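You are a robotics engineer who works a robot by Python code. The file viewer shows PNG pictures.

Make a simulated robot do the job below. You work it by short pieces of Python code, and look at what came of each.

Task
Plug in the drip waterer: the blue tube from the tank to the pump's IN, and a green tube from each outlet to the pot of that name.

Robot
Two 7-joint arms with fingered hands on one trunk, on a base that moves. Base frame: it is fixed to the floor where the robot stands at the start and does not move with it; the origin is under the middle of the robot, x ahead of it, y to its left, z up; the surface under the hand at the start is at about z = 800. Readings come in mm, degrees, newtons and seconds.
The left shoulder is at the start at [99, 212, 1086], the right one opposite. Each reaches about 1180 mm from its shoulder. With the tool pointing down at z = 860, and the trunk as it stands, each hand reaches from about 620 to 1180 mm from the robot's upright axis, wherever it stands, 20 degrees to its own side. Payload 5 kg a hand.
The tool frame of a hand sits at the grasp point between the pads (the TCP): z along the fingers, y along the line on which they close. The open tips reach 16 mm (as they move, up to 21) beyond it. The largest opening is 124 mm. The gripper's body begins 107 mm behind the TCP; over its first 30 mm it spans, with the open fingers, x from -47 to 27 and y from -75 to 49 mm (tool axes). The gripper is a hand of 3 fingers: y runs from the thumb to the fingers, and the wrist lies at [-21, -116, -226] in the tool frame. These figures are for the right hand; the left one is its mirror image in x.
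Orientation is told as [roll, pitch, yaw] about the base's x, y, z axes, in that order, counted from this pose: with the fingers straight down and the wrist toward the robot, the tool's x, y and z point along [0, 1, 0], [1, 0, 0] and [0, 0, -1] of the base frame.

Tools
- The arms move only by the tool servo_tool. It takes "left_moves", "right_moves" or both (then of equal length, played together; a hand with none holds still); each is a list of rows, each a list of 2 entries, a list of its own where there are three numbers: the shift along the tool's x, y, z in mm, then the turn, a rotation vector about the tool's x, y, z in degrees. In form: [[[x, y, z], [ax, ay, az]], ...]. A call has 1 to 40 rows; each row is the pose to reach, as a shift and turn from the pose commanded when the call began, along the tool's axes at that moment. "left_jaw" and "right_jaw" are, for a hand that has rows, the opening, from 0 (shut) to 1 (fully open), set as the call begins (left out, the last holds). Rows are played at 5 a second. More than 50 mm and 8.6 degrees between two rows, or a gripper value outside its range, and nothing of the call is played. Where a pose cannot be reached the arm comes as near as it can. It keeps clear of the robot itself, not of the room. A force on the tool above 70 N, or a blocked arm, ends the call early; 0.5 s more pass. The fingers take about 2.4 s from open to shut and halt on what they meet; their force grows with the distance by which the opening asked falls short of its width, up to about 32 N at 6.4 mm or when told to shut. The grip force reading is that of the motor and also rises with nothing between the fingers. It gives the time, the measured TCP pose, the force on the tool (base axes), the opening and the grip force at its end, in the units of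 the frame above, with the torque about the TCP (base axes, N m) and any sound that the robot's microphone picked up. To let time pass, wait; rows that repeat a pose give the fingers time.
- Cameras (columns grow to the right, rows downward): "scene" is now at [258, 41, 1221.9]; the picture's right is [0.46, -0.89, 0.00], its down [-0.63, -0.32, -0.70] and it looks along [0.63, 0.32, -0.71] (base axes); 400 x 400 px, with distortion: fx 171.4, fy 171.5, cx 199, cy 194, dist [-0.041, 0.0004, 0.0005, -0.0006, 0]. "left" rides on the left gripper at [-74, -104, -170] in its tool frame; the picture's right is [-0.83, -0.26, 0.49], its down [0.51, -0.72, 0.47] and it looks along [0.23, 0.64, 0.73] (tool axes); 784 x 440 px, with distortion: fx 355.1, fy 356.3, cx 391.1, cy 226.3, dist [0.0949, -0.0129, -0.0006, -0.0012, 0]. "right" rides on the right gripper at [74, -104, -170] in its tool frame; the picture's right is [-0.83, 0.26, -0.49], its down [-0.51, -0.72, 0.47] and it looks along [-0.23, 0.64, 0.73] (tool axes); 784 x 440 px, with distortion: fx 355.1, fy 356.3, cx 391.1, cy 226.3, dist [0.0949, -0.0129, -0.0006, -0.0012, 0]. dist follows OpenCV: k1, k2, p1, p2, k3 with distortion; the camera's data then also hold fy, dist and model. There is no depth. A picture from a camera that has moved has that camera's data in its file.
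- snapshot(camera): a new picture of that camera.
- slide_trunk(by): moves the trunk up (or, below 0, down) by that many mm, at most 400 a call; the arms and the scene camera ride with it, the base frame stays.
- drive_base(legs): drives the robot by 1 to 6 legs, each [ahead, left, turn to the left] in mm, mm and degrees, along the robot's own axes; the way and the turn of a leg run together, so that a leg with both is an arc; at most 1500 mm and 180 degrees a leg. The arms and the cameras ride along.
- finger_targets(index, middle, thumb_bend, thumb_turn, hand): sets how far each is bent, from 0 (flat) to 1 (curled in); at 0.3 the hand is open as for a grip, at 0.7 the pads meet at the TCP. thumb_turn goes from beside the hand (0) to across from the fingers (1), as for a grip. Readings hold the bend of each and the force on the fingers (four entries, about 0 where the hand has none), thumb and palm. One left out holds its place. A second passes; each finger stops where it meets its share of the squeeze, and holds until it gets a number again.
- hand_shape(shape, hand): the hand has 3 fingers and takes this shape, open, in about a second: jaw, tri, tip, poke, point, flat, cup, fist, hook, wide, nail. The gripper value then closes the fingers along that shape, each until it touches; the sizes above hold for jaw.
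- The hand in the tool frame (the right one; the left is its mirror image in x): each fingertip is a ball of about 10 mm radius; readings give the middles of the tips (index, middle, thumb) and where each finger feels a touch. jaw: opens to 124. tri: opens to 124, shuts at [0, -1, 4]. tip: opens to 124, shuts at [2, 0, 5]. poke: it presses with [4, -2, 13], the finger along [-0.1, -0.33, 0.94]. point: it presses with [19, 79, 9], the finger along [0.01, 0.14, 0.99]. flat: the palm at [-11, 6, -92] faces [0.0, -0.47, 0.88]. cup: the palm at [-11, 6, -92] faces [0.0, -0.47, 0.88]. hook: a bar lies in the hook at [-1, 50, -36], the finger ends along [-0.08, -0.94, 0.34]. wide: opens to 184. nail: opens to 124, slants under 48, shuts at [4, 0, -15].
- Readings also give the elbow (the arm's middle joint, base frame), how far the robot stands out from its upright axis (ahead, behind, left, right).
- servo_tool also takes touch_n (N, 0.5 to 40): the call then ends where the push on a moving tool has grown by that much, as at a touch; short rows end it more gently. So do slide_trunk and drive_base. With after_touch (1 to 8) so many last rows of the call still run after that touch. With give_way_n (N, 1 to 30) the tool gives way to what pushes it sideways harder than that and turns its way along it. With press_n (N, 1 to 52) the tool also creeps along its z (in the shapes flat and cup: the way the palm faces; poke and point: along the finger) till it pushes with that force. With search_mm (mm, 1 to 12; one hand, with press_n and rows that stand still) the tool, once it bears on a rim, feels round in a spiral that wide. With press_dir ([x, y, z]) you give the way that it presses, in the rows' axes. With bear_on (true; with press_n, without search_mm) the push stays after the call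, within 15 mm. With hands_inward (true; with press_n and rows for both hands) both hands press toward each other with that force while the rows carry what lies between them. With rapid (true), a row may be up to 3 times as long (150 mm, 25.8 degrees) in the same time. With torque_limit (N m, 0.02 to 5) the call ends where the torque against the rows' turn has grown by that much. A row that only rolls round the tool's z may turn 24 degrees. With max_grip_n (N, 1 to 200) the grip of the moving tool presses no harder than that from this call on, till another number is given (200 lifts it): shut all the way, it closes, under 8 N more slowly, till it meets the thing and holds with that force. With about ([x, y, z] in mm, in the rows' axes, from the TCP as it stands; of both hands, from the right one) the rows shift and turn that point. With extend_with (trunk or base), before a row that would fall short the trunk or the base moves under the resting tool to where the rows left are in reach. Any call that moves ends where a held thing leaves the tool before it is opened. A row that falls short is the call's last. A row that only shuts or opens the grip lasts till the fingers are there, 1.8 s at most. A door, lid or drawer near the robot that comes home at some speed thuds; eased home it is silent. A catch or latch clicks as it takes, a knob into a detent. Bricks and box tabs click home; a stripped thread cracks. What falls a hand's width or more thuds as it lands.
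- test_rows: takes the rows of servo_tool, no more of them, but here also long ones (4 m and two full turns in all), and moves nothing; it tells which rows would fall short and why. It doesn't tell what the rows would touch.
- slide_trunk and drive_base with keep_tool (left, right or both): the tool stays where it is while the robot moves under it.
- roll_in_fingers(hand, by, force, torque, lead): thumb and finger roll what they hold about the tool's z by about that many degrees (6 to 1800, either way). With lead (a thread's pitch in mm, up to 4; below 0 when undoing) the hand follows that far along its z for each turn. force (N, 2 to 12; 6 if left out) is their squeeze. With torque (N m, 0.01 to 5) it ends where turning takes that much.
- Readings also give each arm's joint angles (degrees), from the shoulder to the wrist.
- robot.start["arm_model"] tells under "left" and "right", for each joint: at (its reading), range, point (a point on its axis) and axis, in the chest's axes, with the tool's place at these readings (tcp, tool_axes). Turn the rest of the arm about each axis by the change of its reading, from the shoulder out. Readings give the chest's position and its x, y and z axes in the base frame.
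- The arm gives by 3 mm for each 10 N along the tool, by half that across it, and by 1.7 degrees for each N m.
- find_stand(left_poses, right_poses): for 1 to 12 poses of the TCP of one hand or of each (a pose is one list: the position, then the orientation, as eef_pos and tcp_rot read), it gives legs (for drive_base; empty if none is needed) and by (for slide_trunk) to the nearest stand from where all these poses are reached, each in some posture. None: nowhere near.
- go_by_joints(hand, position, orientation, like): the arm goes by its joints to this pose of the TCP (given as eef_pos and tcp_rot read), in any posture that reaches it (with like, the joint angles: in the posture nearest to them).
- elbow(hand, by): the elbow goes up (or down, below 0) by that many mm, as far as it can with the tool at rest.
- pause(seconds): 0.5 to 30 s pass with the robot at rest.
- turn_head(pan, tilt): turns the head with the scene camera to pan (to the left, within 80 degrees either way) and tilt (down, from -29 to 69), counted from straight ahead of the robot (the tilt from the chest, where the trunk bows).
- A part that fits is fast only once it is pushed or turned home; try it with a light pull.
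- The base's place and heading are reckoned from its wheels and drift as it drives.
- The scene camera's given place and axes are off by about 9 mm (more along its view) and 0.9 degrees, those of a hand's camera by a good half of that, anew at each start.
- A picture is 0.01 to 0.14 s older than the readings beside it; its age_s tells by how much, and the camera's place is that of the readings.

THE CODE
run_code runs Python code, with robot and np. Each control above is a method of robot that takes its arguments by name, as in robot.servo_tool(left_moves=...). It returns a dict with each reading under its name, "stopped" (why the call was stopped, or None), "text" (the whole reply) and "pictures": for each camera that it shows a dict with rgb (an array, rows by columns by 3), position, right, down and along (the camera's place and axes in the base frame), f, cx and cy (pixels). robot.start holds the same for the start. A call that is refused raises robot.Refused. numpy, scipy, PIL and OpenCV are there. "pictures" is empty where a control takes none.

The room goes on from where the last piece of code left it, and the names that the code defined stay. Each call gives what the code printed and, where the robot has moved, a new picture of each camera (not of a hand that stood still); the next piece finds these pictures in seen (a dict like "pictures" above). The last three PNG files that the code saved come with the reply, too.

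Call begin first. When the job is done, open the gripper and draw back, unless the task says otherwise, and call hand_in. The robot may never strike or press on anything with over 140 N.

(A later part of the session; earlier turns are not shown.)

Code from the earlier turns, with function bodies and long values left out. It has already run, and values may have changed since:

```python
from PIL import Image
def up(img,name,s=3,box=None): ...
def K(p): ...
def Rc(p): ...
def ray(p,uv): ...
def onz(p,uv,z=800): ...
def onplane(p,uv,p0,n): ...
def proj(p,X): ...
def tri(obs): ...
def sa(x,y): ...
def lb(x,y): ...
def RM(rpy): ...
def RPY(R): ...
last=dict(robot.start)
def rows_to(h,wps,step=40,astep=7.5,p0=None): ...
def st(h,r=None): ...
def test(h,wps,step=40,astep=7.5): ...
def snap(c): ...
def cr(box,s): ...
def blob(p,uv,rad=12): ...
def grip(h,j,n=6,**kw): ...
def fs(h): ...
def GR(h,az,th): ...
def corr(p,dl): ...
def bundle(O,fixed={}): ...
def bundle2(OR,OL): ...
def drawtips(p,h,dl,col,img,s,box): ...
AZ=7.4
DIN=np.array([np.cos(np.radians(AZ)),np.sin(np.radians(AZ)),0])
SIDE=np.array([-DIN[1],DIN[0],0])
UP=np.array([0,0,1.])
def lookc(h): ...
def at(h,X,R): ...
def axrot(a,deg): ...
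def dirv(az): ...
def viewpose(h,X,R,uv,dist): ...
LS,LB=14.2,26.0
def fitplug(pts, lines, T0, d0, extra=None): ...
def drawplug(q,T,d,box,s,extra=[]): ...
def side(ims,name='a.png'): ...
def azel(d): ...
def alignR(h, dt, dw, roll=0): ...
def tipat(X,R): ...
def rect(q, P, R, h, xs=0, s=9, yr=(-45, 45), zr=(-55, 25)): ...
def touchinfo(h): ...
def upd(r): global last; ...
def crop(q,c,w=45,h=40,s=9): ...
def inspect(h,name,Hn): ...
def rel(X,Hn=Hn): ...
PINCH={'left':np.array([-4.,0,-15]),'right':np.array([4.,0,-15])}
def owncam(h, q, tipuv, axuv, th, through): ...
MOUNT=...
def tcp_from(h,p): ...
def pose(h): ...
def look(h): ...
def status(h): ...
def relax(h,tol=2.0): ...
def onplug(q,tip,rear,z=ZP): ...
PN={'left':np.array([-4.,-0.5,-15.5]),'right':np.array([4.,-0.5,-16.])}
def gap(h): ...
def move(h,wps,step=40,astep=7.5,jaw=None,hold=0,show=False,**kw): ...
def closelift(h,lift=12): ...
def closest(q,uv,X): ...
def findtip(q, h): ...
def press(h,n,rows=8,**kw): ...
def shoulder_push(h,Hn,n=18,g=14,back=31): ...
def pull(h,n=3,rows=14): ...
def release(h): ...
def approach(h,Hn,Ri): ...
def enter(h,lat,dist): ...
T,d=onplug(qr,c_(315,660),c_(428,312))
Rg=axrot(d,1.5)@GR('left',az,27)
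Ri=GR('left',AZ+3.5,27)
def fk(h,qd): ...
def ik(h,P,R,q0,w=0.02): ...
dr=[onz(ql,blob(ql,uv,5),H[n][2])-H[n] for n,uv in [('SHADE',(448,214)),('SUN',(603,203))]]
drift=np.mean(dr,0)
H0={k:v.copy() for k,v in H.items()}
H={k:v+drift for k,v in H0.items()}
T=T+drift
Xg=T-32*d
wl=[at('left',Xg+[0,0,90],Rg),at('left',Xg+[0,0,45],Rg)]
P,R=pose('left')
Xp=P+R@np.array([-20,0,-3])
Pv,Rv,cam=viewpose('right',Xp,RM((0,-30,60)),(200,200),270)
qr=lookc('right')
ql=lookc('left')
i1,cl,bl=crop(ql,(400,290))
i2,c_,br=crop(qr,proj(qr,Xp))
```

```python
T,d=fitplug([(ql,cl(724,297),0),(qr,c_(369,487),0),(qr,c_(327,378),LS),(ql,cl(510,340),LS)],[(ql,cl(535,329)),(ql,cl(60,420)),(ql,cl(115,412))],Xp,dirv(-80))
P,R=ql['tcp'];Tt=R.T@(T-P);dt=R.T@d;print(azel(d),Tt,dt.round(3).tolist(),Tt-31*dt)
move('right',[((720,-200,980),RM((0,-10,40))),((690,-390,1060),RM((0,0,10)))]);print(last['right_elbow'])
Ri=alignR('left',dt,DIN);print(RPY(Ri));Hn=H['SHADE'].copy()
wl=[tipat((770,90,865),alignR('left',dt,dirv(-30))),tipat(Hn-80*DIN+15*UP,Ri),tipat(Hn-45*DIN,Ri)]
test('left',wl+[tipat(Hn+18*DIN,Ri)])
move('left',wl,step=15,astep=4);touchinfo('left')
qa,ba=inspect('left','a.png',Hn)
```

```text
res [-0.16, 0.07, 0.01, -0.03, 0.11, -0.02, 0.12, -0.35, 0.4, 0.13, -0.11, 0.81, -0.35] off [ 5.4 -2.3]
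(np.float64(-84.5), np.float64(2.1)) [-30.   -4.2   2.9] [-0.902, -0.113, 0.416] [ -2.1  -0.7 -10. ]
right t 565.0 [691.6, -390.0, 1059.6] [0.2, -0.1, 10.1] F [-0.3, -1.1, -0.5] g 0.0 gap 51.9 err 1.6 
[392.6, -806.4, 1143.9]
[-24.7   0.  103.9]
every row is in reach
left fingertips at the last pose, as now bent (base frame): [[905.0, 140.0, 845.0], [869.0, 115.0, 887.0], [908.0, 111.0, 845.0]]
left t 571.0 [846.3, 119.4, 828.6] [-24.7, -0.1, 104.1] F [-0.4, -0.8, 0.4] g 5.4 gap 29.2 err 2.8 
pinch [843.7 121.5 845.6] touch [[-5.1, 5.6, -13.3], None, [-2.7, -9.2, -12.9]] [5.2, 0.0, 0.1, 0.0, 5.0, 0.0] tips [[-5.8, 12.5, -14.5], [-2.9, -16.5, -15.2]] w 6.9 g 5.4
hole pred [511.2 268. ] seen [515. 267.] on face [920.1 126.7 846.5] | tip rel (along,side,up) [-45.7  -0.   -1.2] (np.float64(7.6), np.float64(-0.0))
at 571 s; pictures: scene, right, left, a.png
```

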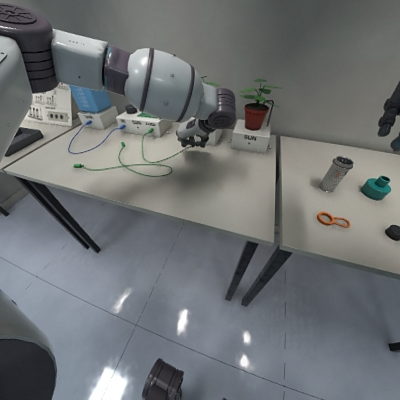

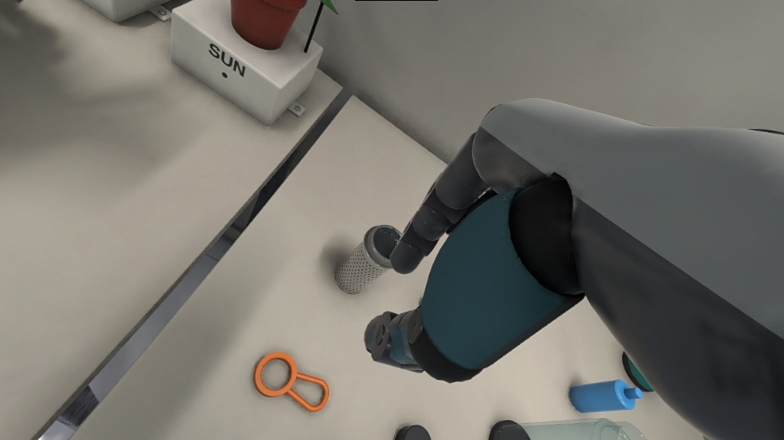

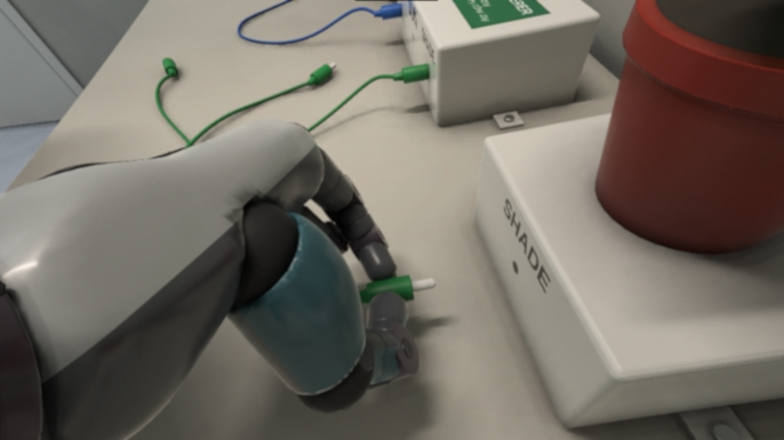

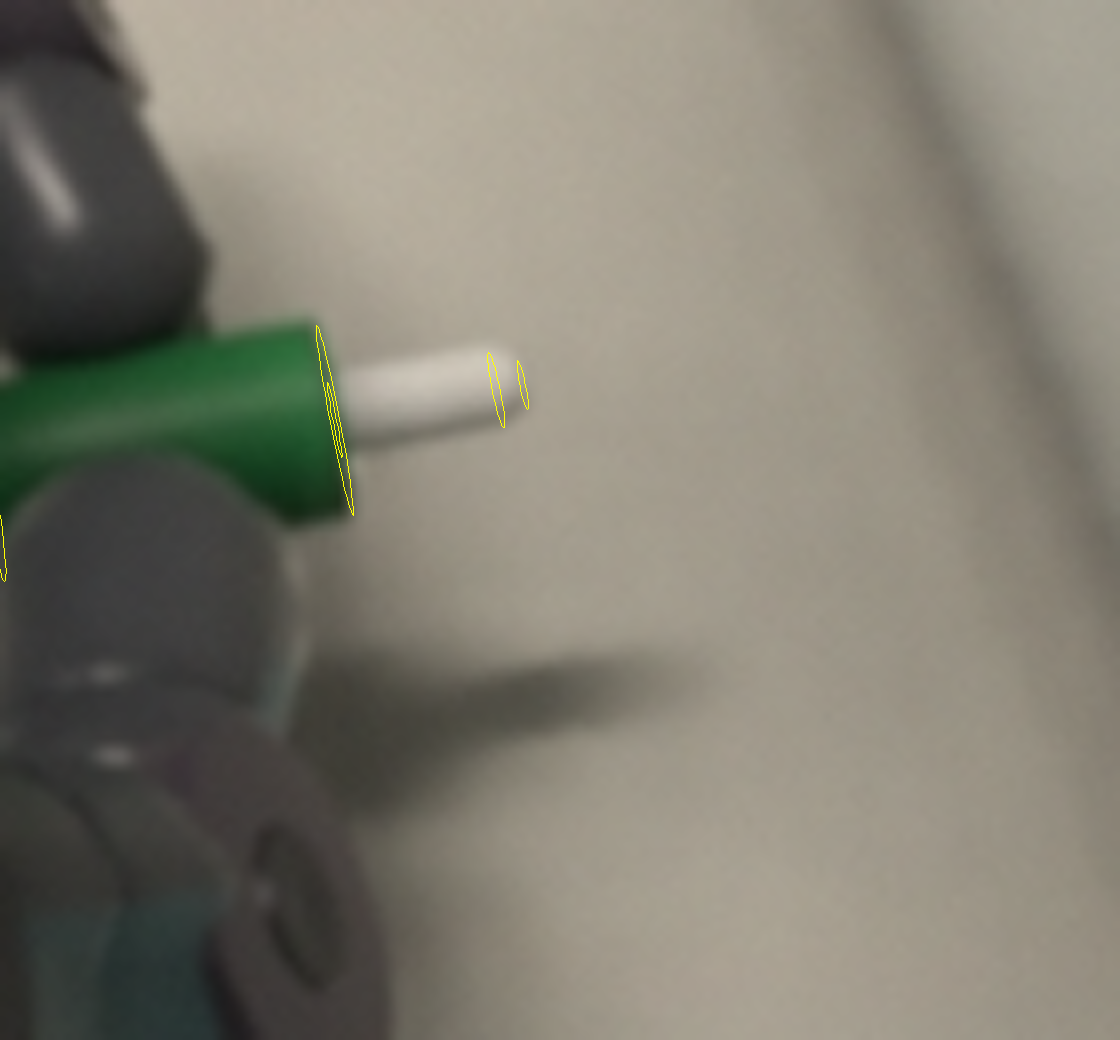

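```python
Hn=onz(qa,ba,840.3);print(Hn)
grip('left',0.0,5,max_grip_n=18);touchinfo('left')
q,lat,dist=approach('left',Hn,Ri)
if np.linalg.norm(lat)<2.0:
    r=enter('left',lat,dist)
    ql=lookc('left');side([crop(ql,(410,285),50,35,8)[0]],'b.png')
```

```text
[922.  130.6 840.3]
pinch [843.  120.  845.2] touch [[-5.0, 5.0, -11.9], None, [-3.5, -8.2, -12.5]] [7.2, 0.1, 0.0, 0.0, 6.6, 0.0] tips [[-5.8, 12.5, -14.5], [-3.6, -16.5, -16.7]] w 5.4 g 8.2
left t 574.0 [879.6, 124.9, 830.6] [-24.9, 0.0, 104.1] F [-1.0, -0.4, -0.2] g 8.5 gap 29.2 err 1.2 
hole pred [457.  280.5] seen [458.  279.8] on face [922.2 129.1 843.6] | tip rel (along,side,up) [-13.    1.3  -0.2] (np.float64(7.6), np.float64(0.1))
lateral correction [0.14, -1.11, 0.45]
left t 578.3 [898.1, 125.4, 831.3] [-25.0, 0.0, 104.2] F [-2.3, 0.6, -1.3] g 16.0 gap 28.6 err 4.6 stopped in row 15 (left hand): the force on the tool changed by as much as was asked; the commanded pose now lies on the row's line, as far along as the tool got
press 5 F [-3.2  1.8 -0.7] tip [ 5.9 -0.3  1.3] g 18.3 gap 28.3
at 581 s; pictures: scene, left, a.png, b.png
```

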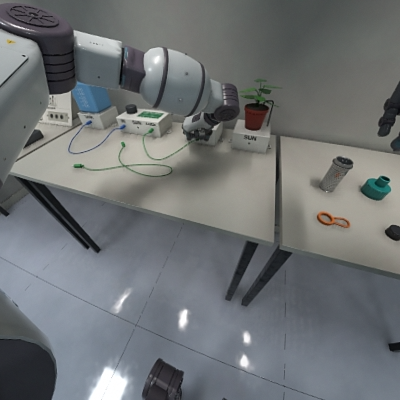

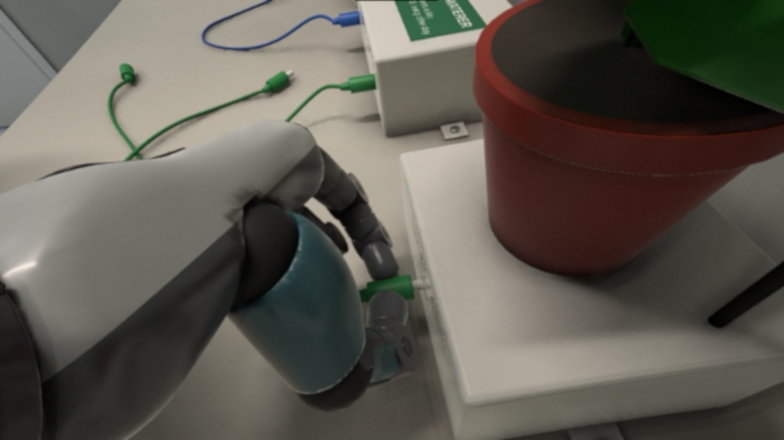

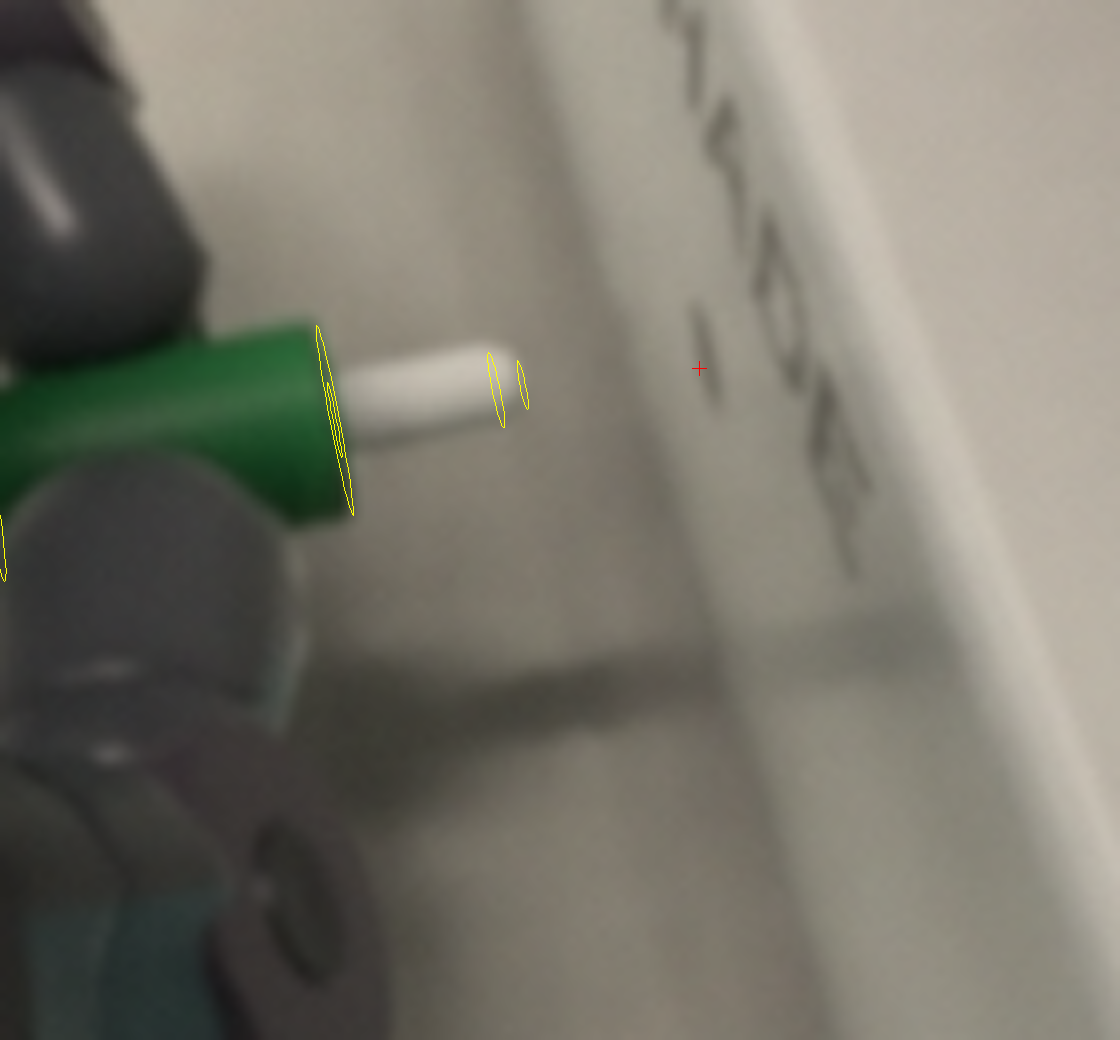

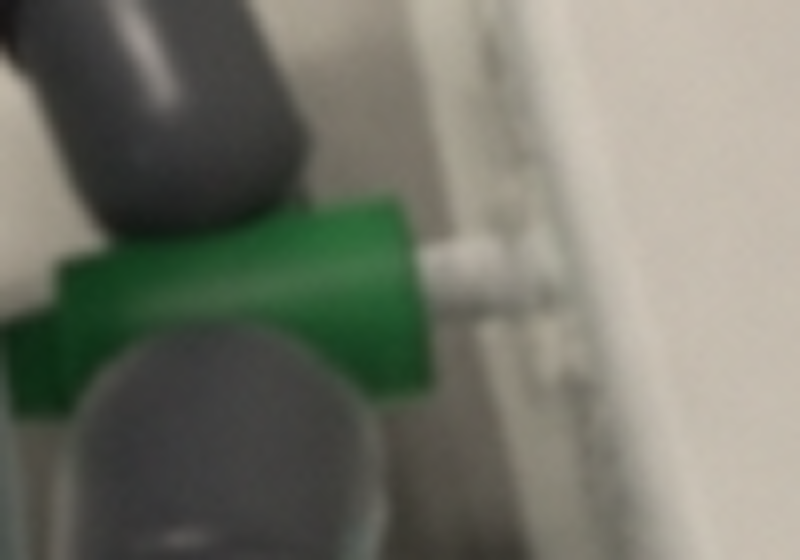

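```python
P,R=pose('left');move('left',[(P+0.7*SIDE-0.3*UP,R)])
r=press('left',15,20);touchinfo('left')
ql=lookc('left');side([crop(ql,(410,285),50,35,10)[0]])
```

```text
left t 581.7 [900.7, 127.5, 830.7] [-24.7, -0.1, 104.1] F [-1.6, -0.3, 0.0] g 18.6 gap 27.1 err 2.1 
press 15 F [-11.7   0.4  -0.8] tip [13.2 -1.2 -0.1] g 18.1 gap 28.7 
pinch [903.9 127.1 845.8] touch [[-3.3, 4.8, -9.6], None, [-5.4, -9.0, -10.0]] [17.7, 0.0, 0.0, 0.0, 15.6, 0.1] tips [[-7.1, 12.3, -13.9], [-3.7, -16.1, -16.2]] w 5.6 g 18.1
at 586 s; pictures: scene, left, a.png
```

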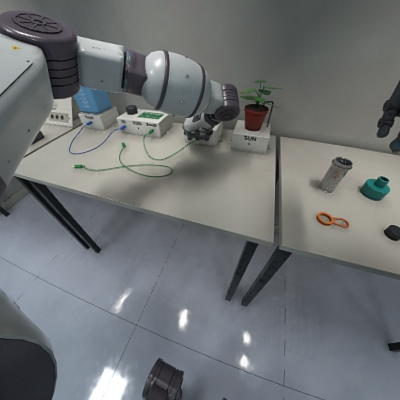

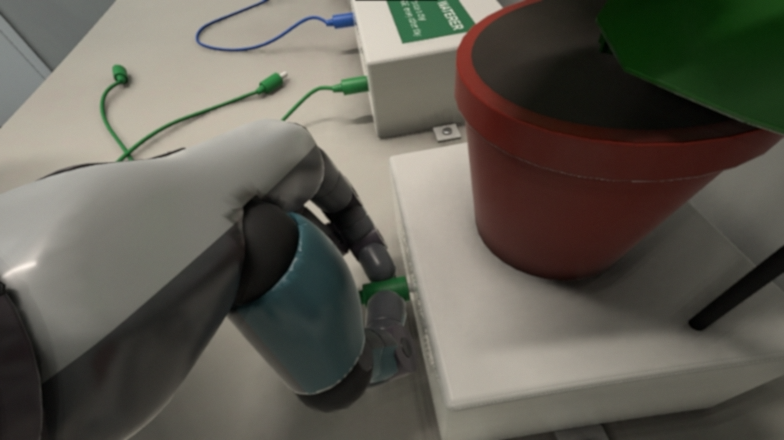

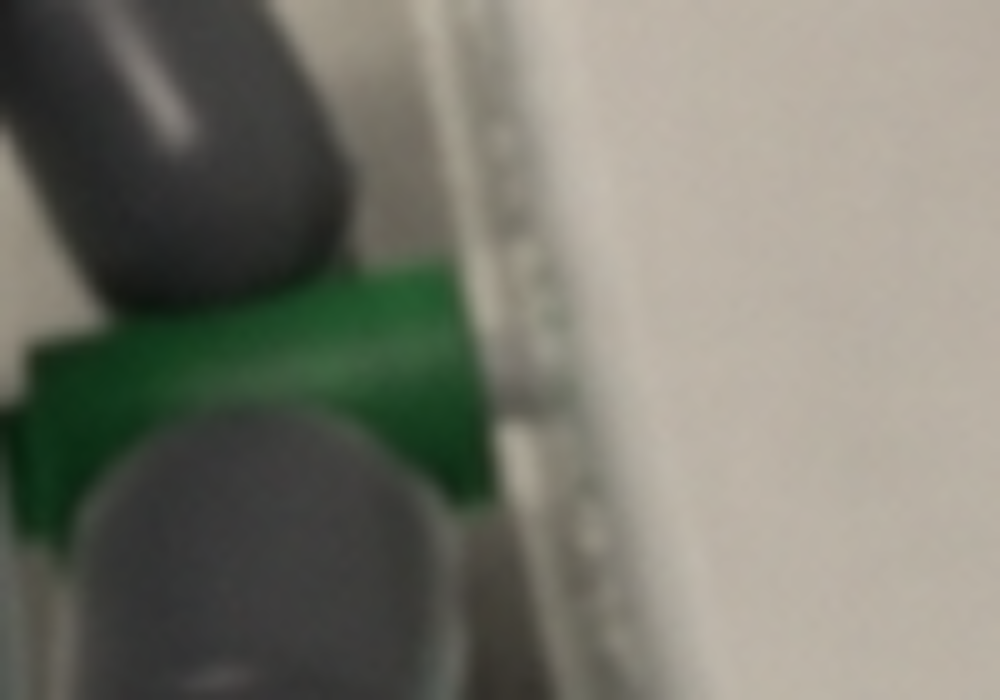

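```python
P,R=pose('left');move('left',[(P-2.5*DIN,R)],hold=1)
grip('left',0.22,8)
q0,q1=shoulder_push('left',Hn-3.0*DIN,n=19)
side([crop(q0,(410,275),50,35,7)[0],crop(q1,(410,275),50,35,7)[0]])
```

```text
left t 587.3 [906.2, 127.4, 830.4] [-24.8, -0.1, 104.0] F [-2.9, 0.2, -0.6] g 18.0 gap 28.7 err 2.0 
left t 591.3 [891.0, 128.8, 824.4] [-24.7, -0.1, 104.1] F [0.3, 0.1, -0.8] g 0.0 gap 48.0 err 0.5 
pinch [887.7 127.1 840.1] touch [[-10.6, 4.2, -13.0], None, [-7.8, -7.8, -12.7]] [10.6, 0.0, 0.0, 0.0, 10.5, 0.0] tips [[-7.3, 8.5, -15.3], [-1.5, -14.9, -17.1]] w 3.1 g 14.3
gap 24.2
press 19 F [-15.5   1.3   0.2] tip [ 0.3  1.5 -5.6] g 14.1 gap 23.4 heard: snap
pinch [890.8 128.  840.4] touch [[-9.8, 4.2, -13.6], None, [-6.6, -8.0, -12.6]] [19.3, 0.0, 0.0, 0.0, 13.2, 0.0] tips [[-7.3, 8.5, -15.3], [-1.2, -14.1, -16.6]] w 3.0 g 14.1
at 599 s; pictures: scene, left, a.png
```

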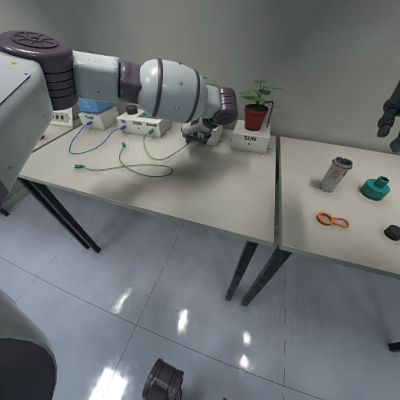

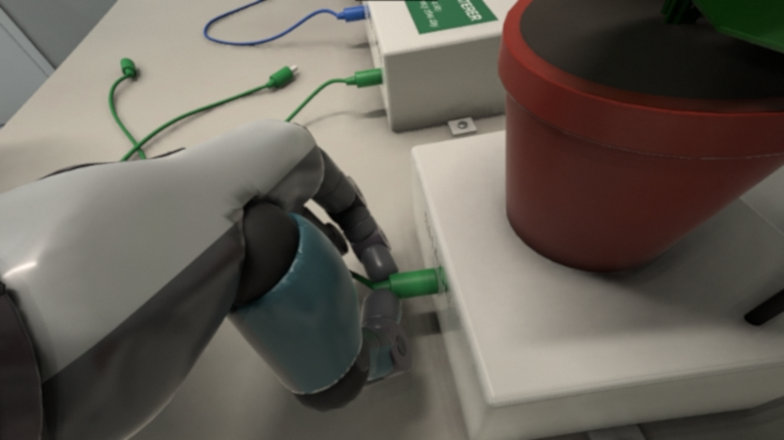

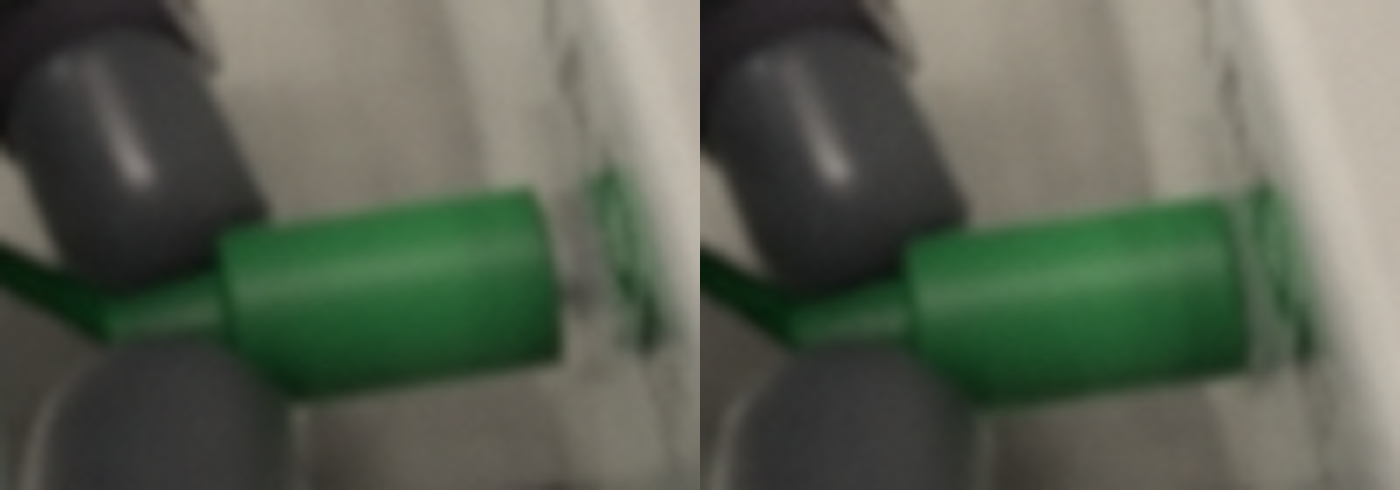

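```python
release('left')
move('left',[((760,140,950),GR('left',-30,25)),((560,250,1120),GR('left',-70,10))]);print(last['left_elbow'],last['right_elbow'],last['stands out'])
r=upd(robot.drive_base(legs=[[0,420,0]]));print(r['stopped'],r['robot x, y, heading'],r['left_eef_pos'],r['right_eef_pos'],r['chest position'])
up(snap('scene')['rgb'],'a.png',4,(100,80,380,260))
```

```text
left t 599.1 [892.5, 128.5, 823.2] [-24.9, 0.1, 104.0] F [-13.2, -0.4, 0.4] g 13.6 gap 23.9 err 2.1 
left t 604.3 [851.5, 122.8, 868.8] [-24.9, 0.1, 104.0] F [0.0, -0.6, 0.5] g 0.0 gap 51.1 err 4.4 
left t 607.8 [560.0, 247.9, 1122.1] [-9.9, 0.1, 19.9] F [0.3, 1.0, 0.6] g 0.0 gap 51.1 err 3.0 
[137.1, 473.2, 1081.0] [400.7, -804.4, 1141.7] [740.0, 300.0, 770.0, 674.0]
None [6.1, 199.8, 0.3] [557.7, 663.1, 1122.1] [690.6, 26.0, 1060.2] [94.9, 195.6, 1075.0]
at 612 s; pictures: scene, right, left, a.png
```

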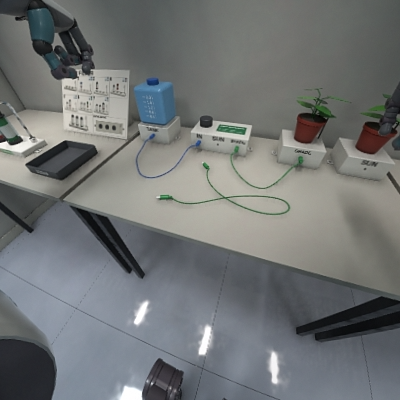

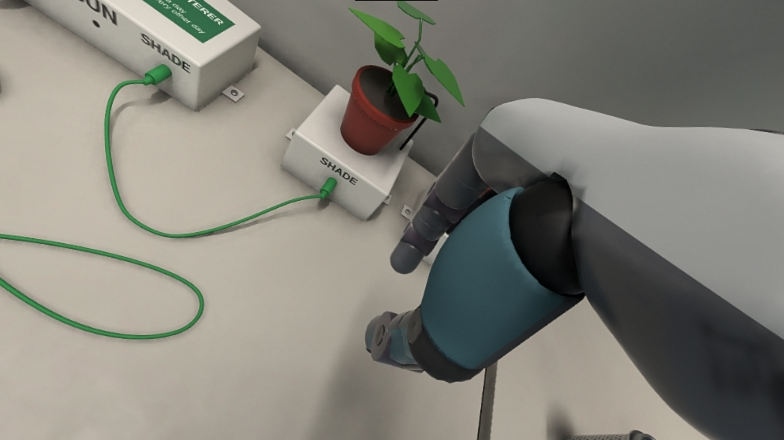

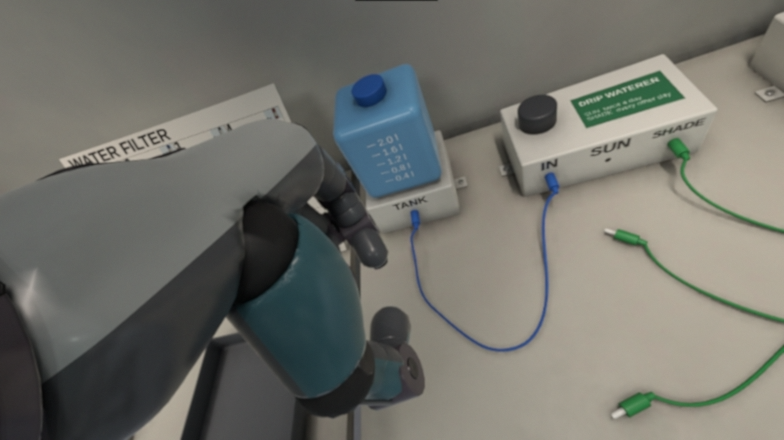

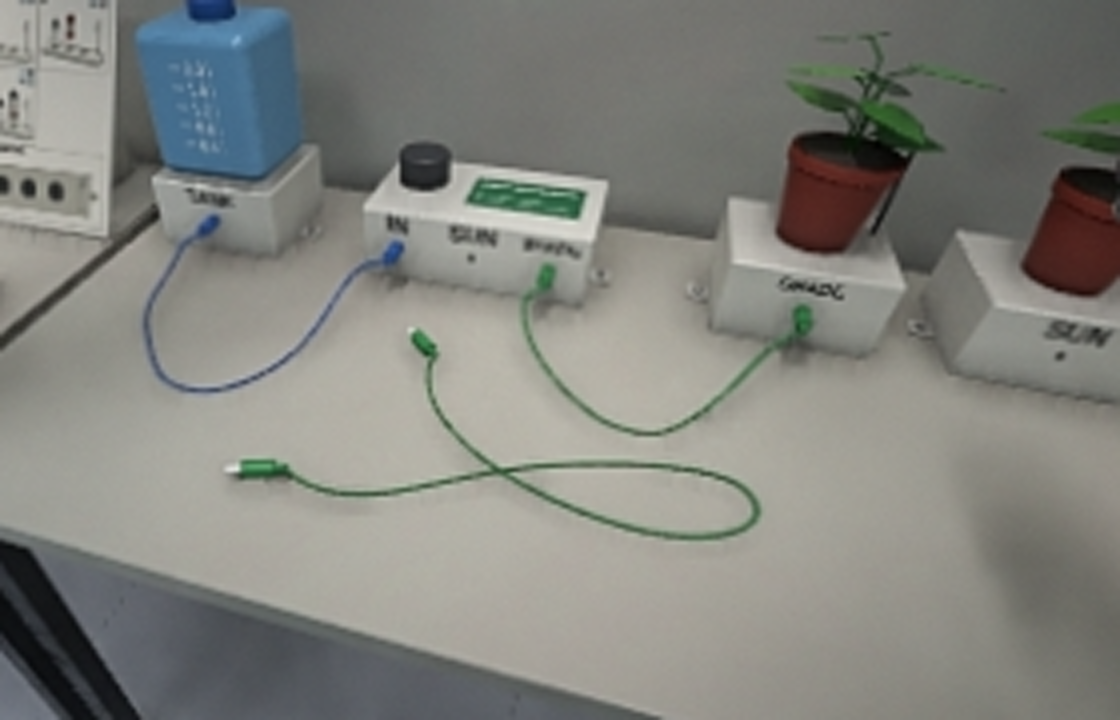

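```python
qr=lookc('right');ql=lookc('left')
d1=onz(qr,blob(qr,(96,23),7),840.2)-H0['pSUN'];d2=onz(ql,blob(ql,(608,160),5),840.2)-H0['pSUN'];print(d1,d2)
i1,cl,bl=crop(ql,(625,237),40,30,9);i2,cl2,bl2=crop(ql,(635,405),40,30,9);side([i1,i2])
```

```text
[-4.3 -2.1  0.1] [-4.1 -0.7  0.1]
at 613 s; pictures: scene, a.png
```

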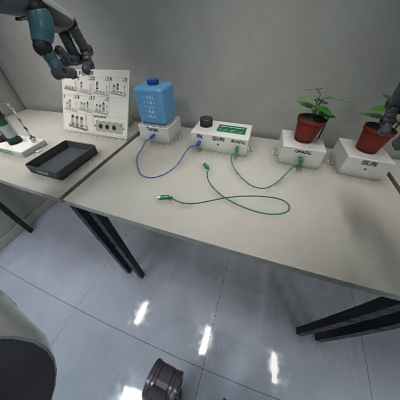

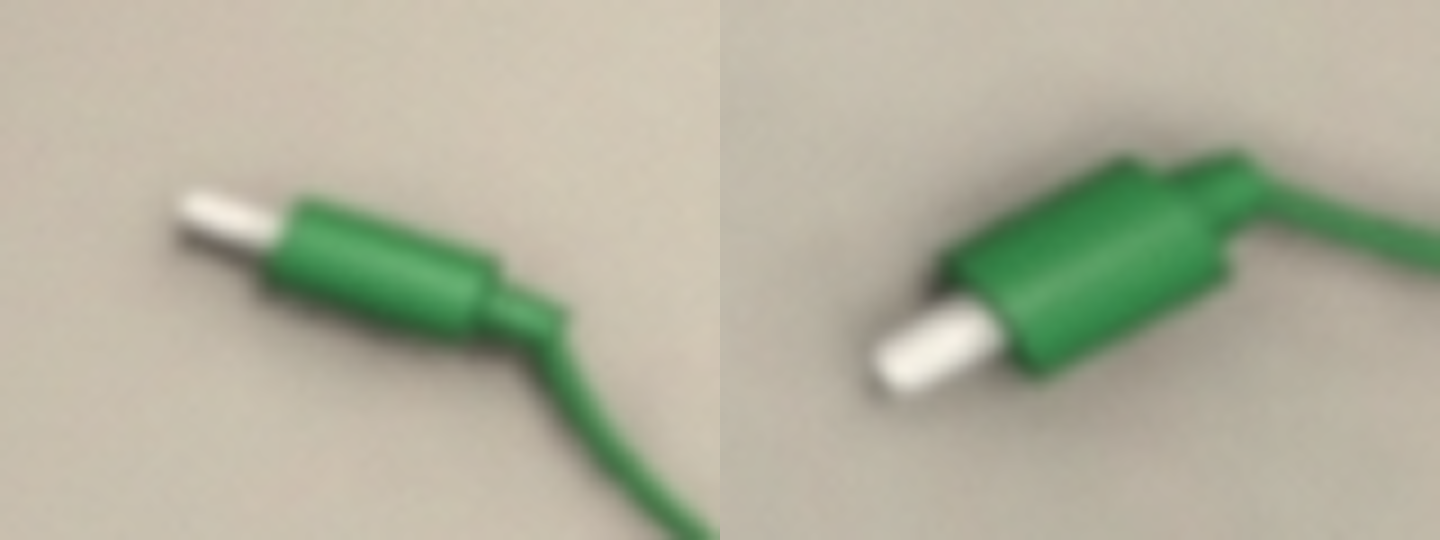

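```python
drift=np.array([-4.2,-1.4,0]);H={k:v+drift for k,v in H0.items()}
TA2,dA2=onplug(ql,cl(180,203),cl(560,327));TA1,dA1=onplug(ql,cl2(163,378),cl2(532,176))
upd(robot.hand_shape(shape='nail',hand='right'));grip('right',0.21,9);fs('right');PINCH['right']=PN['right']
az2=azel(dA2)[0];az1=azel(dA1)[0];Rg2=axrot(dA2,-1.5)@GR('right',az2,27);Rg1=axrot(dA1,-1.5)@GR('right',az1,27);print(Rg2[:,1].round(3).tolist())
X2=TA2-32*dA2;X1=TA1-32*dA1;Xd=np.array([535,385,807.3]);Rd=GR('right',95,27);Ri=GR('right',AZ-3.5,27)
w0=[at('right',(720,300,950),Rg2),at('right',X2+[0,0,45],Rg2)]
test('right',w0+[at('right',X2+[0,0,3],Rg2),at('right',X2+[-30,0,50],Rg2),at('right',Xd+[0,0,40],Rd),at('right',Xd+[0,0,3],Rd)])
test('right',w0[:1]+[at('right',X1+[0,0,45],Rg1),at('right',X1+[0,0,3],Rg1)])
test('right',[at('right',(750,100,870),GR('right',40,27)),at('right',H['SUN']-70*DIN,Ri),at('right',H['SUN']-12*DIN,Ri)])
test('right',w0[:1]+[at('right',H['pSUN']-70*DIN,Ri),at('right',H['pSUN']-12*DIN,Ri)])
```

```text
tip [778.7 467.5 807.3] rear [749.9 426.9 807.3] len 49.8 az 54.7
tip [542.7 519.  807.3] rear [566.2 475.3 807.3] len 49.7 az 118.3
nail 26.8 [0.71, 0.93, 0.5, 1.0] [[3.2, 23.9, -14.2], [-12.5, -5.8, -56.9], [3.1, -23.8, -16.8]] [0.0, 0.0, 0.0, 0.0, 0.1, 0.0] 0.0
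[0.816, -0.578, 0.026]
every row is in reach
right fingertips at the last pose, as now bent (base frame): [[556.0, 389.0, 808.0], [531.0, 353.0, 839.0], [510.0, 383.0, 811.0]]
every row is in reach
right fingertips at the last pose, as now bent (base frame): [[576.0, 504.0, 809.0], [567.0, 460.0, 839.0], [536.0, 479.0, 810.0]]
every row is in reach
right fingertips at the last pose, as now bent (base frame): [[935.0, -117.0, 838.0], [899.0, -91.0, 869.0], [930.0, -70.0, 841.0]]
every row is in reach
right fingertips at the last pose, as now bent (base frame): [[866.0, 419.0, 837.0], [831.0, 445.0, 868.0], [861.0, 466.0, 840.0]]
at 619 s; pictures: scene, right
```

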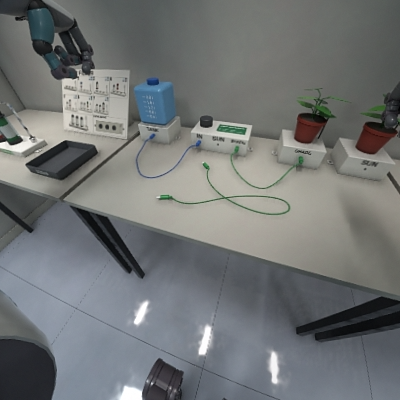

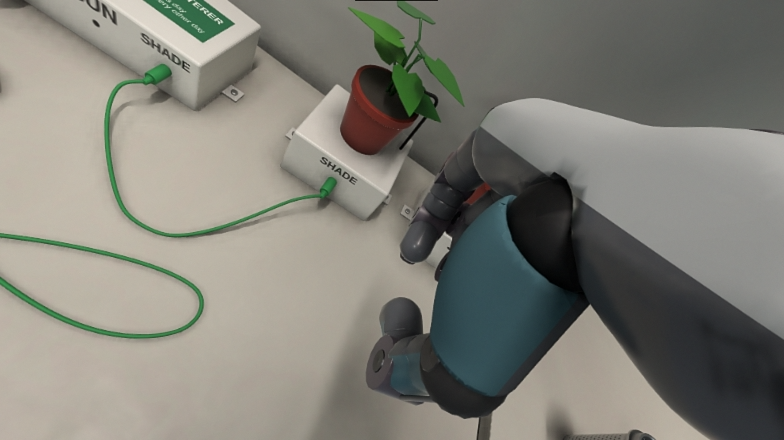

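```python
move('right',w0);move('right',[at('right',X2+[0,0,20],Rg2)],hold=2)
qr=lookc('right'); side([drawplug(qr,TA2,dA2,(320,220,450,350),7)])
```

```text
right t 622.5 [760.2, 446.0, 836.0] [26.8, -1.2, -35.5] F [0.4, 0.0, -0.7] g 0.1 gap 48.2 err 3.6 
right t 624.0 [761.7, 443.4, 811.2] [27.4, -1.6, -35.4] F [-0.1, 0.4, -0.7] g 0.1 gap 48.2 err 1.5
at 625 s; pictures: scene, right, a.png
```

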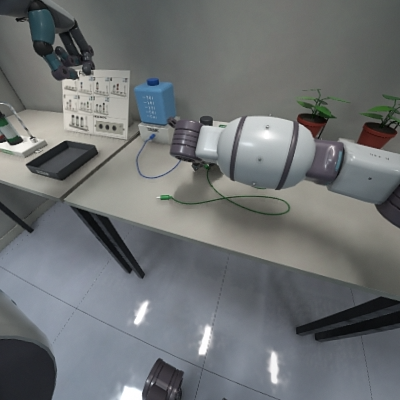

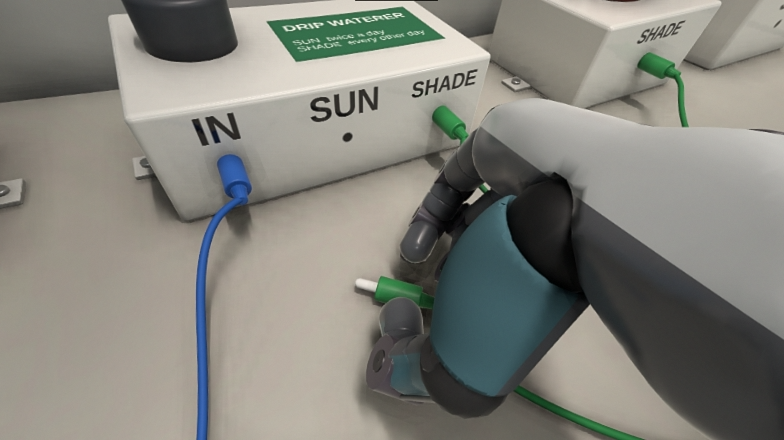

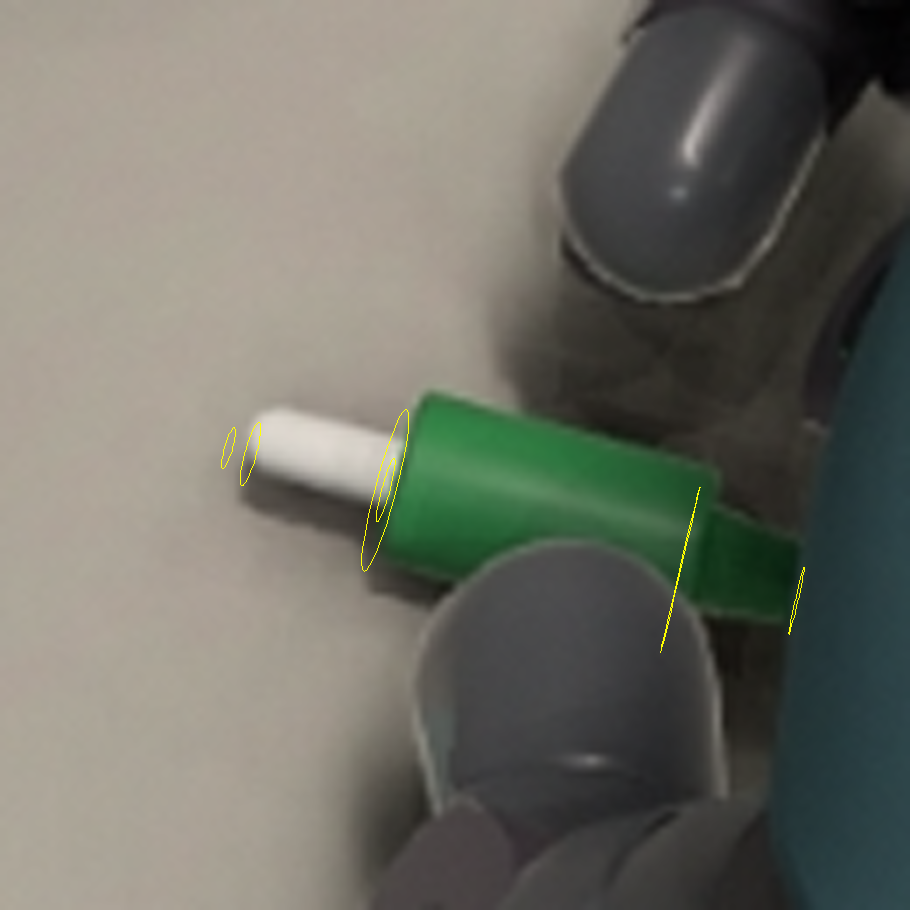

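```python
X2=X2-1.0*dA2+1.0*Rg2[:,1]
move('right',[at('right',X2+[0,0,9],Rg2),at('right',X2+[0,0,-1],Rg2)],step=2,touch_n=2.5);touchinfo('right')
zg=pose('right')[0][2]
closelift('right');qg=lookc('right');side([crop(qg,(390,280),50,40,8)[0]])
P,R=pose('right')
if gap('right')>26:
    R2=axrot(UP,40)@R;Pd=np.array([535,385,zg])
    r=move('right',[(P+[-30,0,35],R),(np.array([610,415,zg+50]),axrot(UP,25)@R),(Pd+[0,0,25],R2),(Pd+[0,0,6],R2)],step=15,astep=4)
    if not r['stopped'] and r['err']<6:
        r=move('right',[(Pd+[0,0,-4],R2)],step=2,touch_n=2);touchinfo('right')
    if pose('right')[0][2]<zg+4:
        grip('right',0.24,8)
        P,R=pose('right');move('right',[(P+[0,0,60],R)],step=15)
```

```text
right t 627.0 [762.1, 442.4, 797.4] [27.1, -1.5, -35.4] F [0.4, 0.3, 0.9] g 0.0 gap 48.3 err 7.2 stopped in row 10 (right hand): the force on the tool changed by as much as was asked; the commanded pose now lies on the row's line, as far along as the tool got
pinch [759.3 441.2 811.9] touch [None, None, [-3.0, -26.1, -5.3]] [0.0, 0.1, 0.0, 0.0, 1.2, 0.1] tips [[3.2, 23.9, -14.2], [3.5, -24.4, -16.0]] w 26.5 g 0.0
pinch [761.2 441.4 813.2] touch [[4.4, 4.7, -13.2], None, [2.0, -10.9, -13.2]] [5.3, 0.0, 0.0, 0.0, 5.2, 0.0] tips [[5.8, 11.8, -14.0], [3.4, -17.6, -16.9]] w 7.4 g 5.3
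right t 631.3 [764.0, 442.3, 808.5] [27.1, -1.5, -35.4] F [-0.3, 0.0, -0.4] g 3.1 gap 30.3 err 1.7 
pinch [760.7 439.1 822.9] touch [[5.2, 5.3, -12.3], None, [2.5, -9.9, -13.6]] [4.7, 0.1, 0.0, 0.0, 4.6, 0.0] tips [[5.8, 11.8, -14.0], [2.9, -17.0, -16.9]] w 7.1 g 5.1
gap 29.1
right t 637.7 [535.9, 384.4, 804.4] [27.2, -1.4, 4.7] F [0.4, 0.3, -0.2] g 5.8 gap 29.1 err 2.7 
right t 639.3 [533.2, 384.5, 797.0] [27.2, -1.3, 4.7] F [0.3, 0.4, 0.7] g 6.9 gap 29.1 err 5.4 stopped in row 5 (right hand): the force on the tool changed by as much as was asked; the commanded pose now lies on the row's line, as far along as the tool got
pinch [535.5 379.7 812.8] touch [[4.6, 4.9, -12.7], None, [3.1, -8.8, -13.5]] [6.8, 0.0, 0.1, 0.1, 6.1, 0.1] tips [[5.8, 11.8, -14.0], [3.9, -17.1, -17.1]] w 7.2 g 6.9
right t 644.2 [532.9, 384.8, 855.9] [27.2, -1.4, 4.7] F [0.7, 0.7, -0.5] g 0.1 gap 50.0 err 3.7
at 644 s; pictures: scene, right, a.png
```

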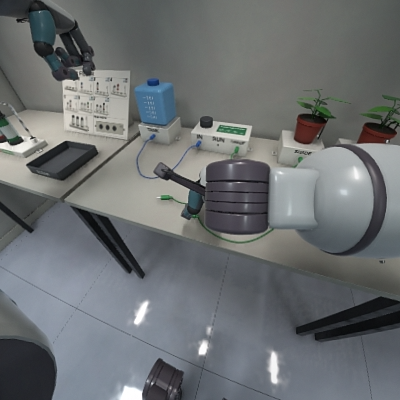

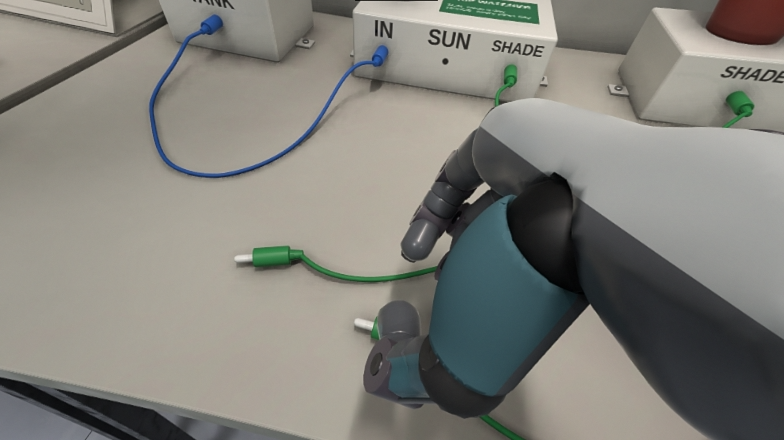

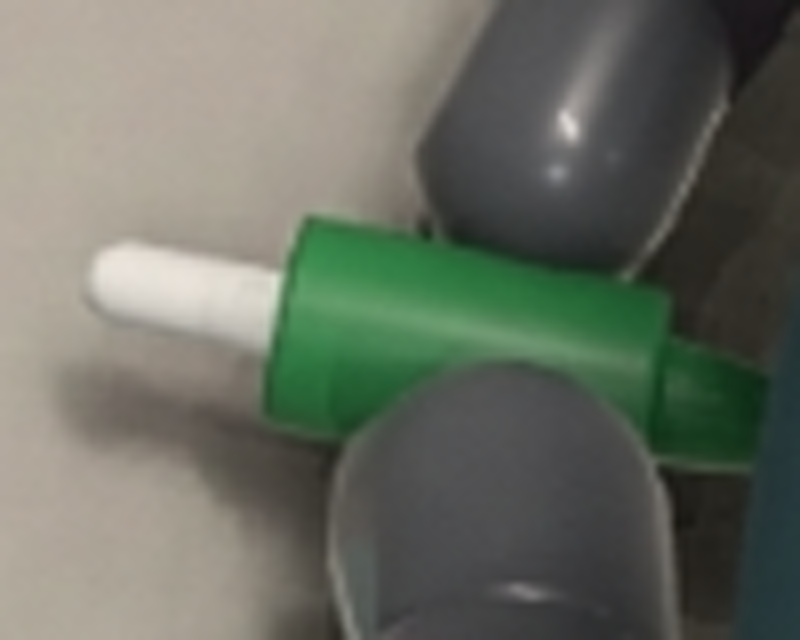

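```python
qr=lookc('right');T_,d_=onplug(qr,(235,259),(302,255))
X1=T_-31.5*d_;az1=azel(d_)[0];Rg1=axrot(d_,-1.5)@GR('right',az1,27)
move('right',[at('right',X1+[0,0,60],Rg1)],jaw=0.21);move('right',[at('right',X1+[0,0,20],Rg1)],hold=2)
qr=lookc('right'); side([drawplug(qr,T_,d_,(320,220,450,350),7)])
Image.fromarray(snap('left')['rgb']).save('b.png')
```

```text
tip [544.2 519.3 807.3] rear [566.3 474.9 807.3] len 49.6 az 116.5
right t 645.7 [557.2, 495.9, 848.8] [26.7, -1.3, 26.3] F [-0.9, 0.4, 0.4] g 0.1 gap 46.7 err 2.7 
right t 646.4 [555.7, 494.4, 812.2] [27.3, -1.6, 26.4] F [-0.2, -1.0, -0.6] g 0.1 gap 46.7 err 2.0
at 647 s; pictures: scene, right, a.png, b.png
```

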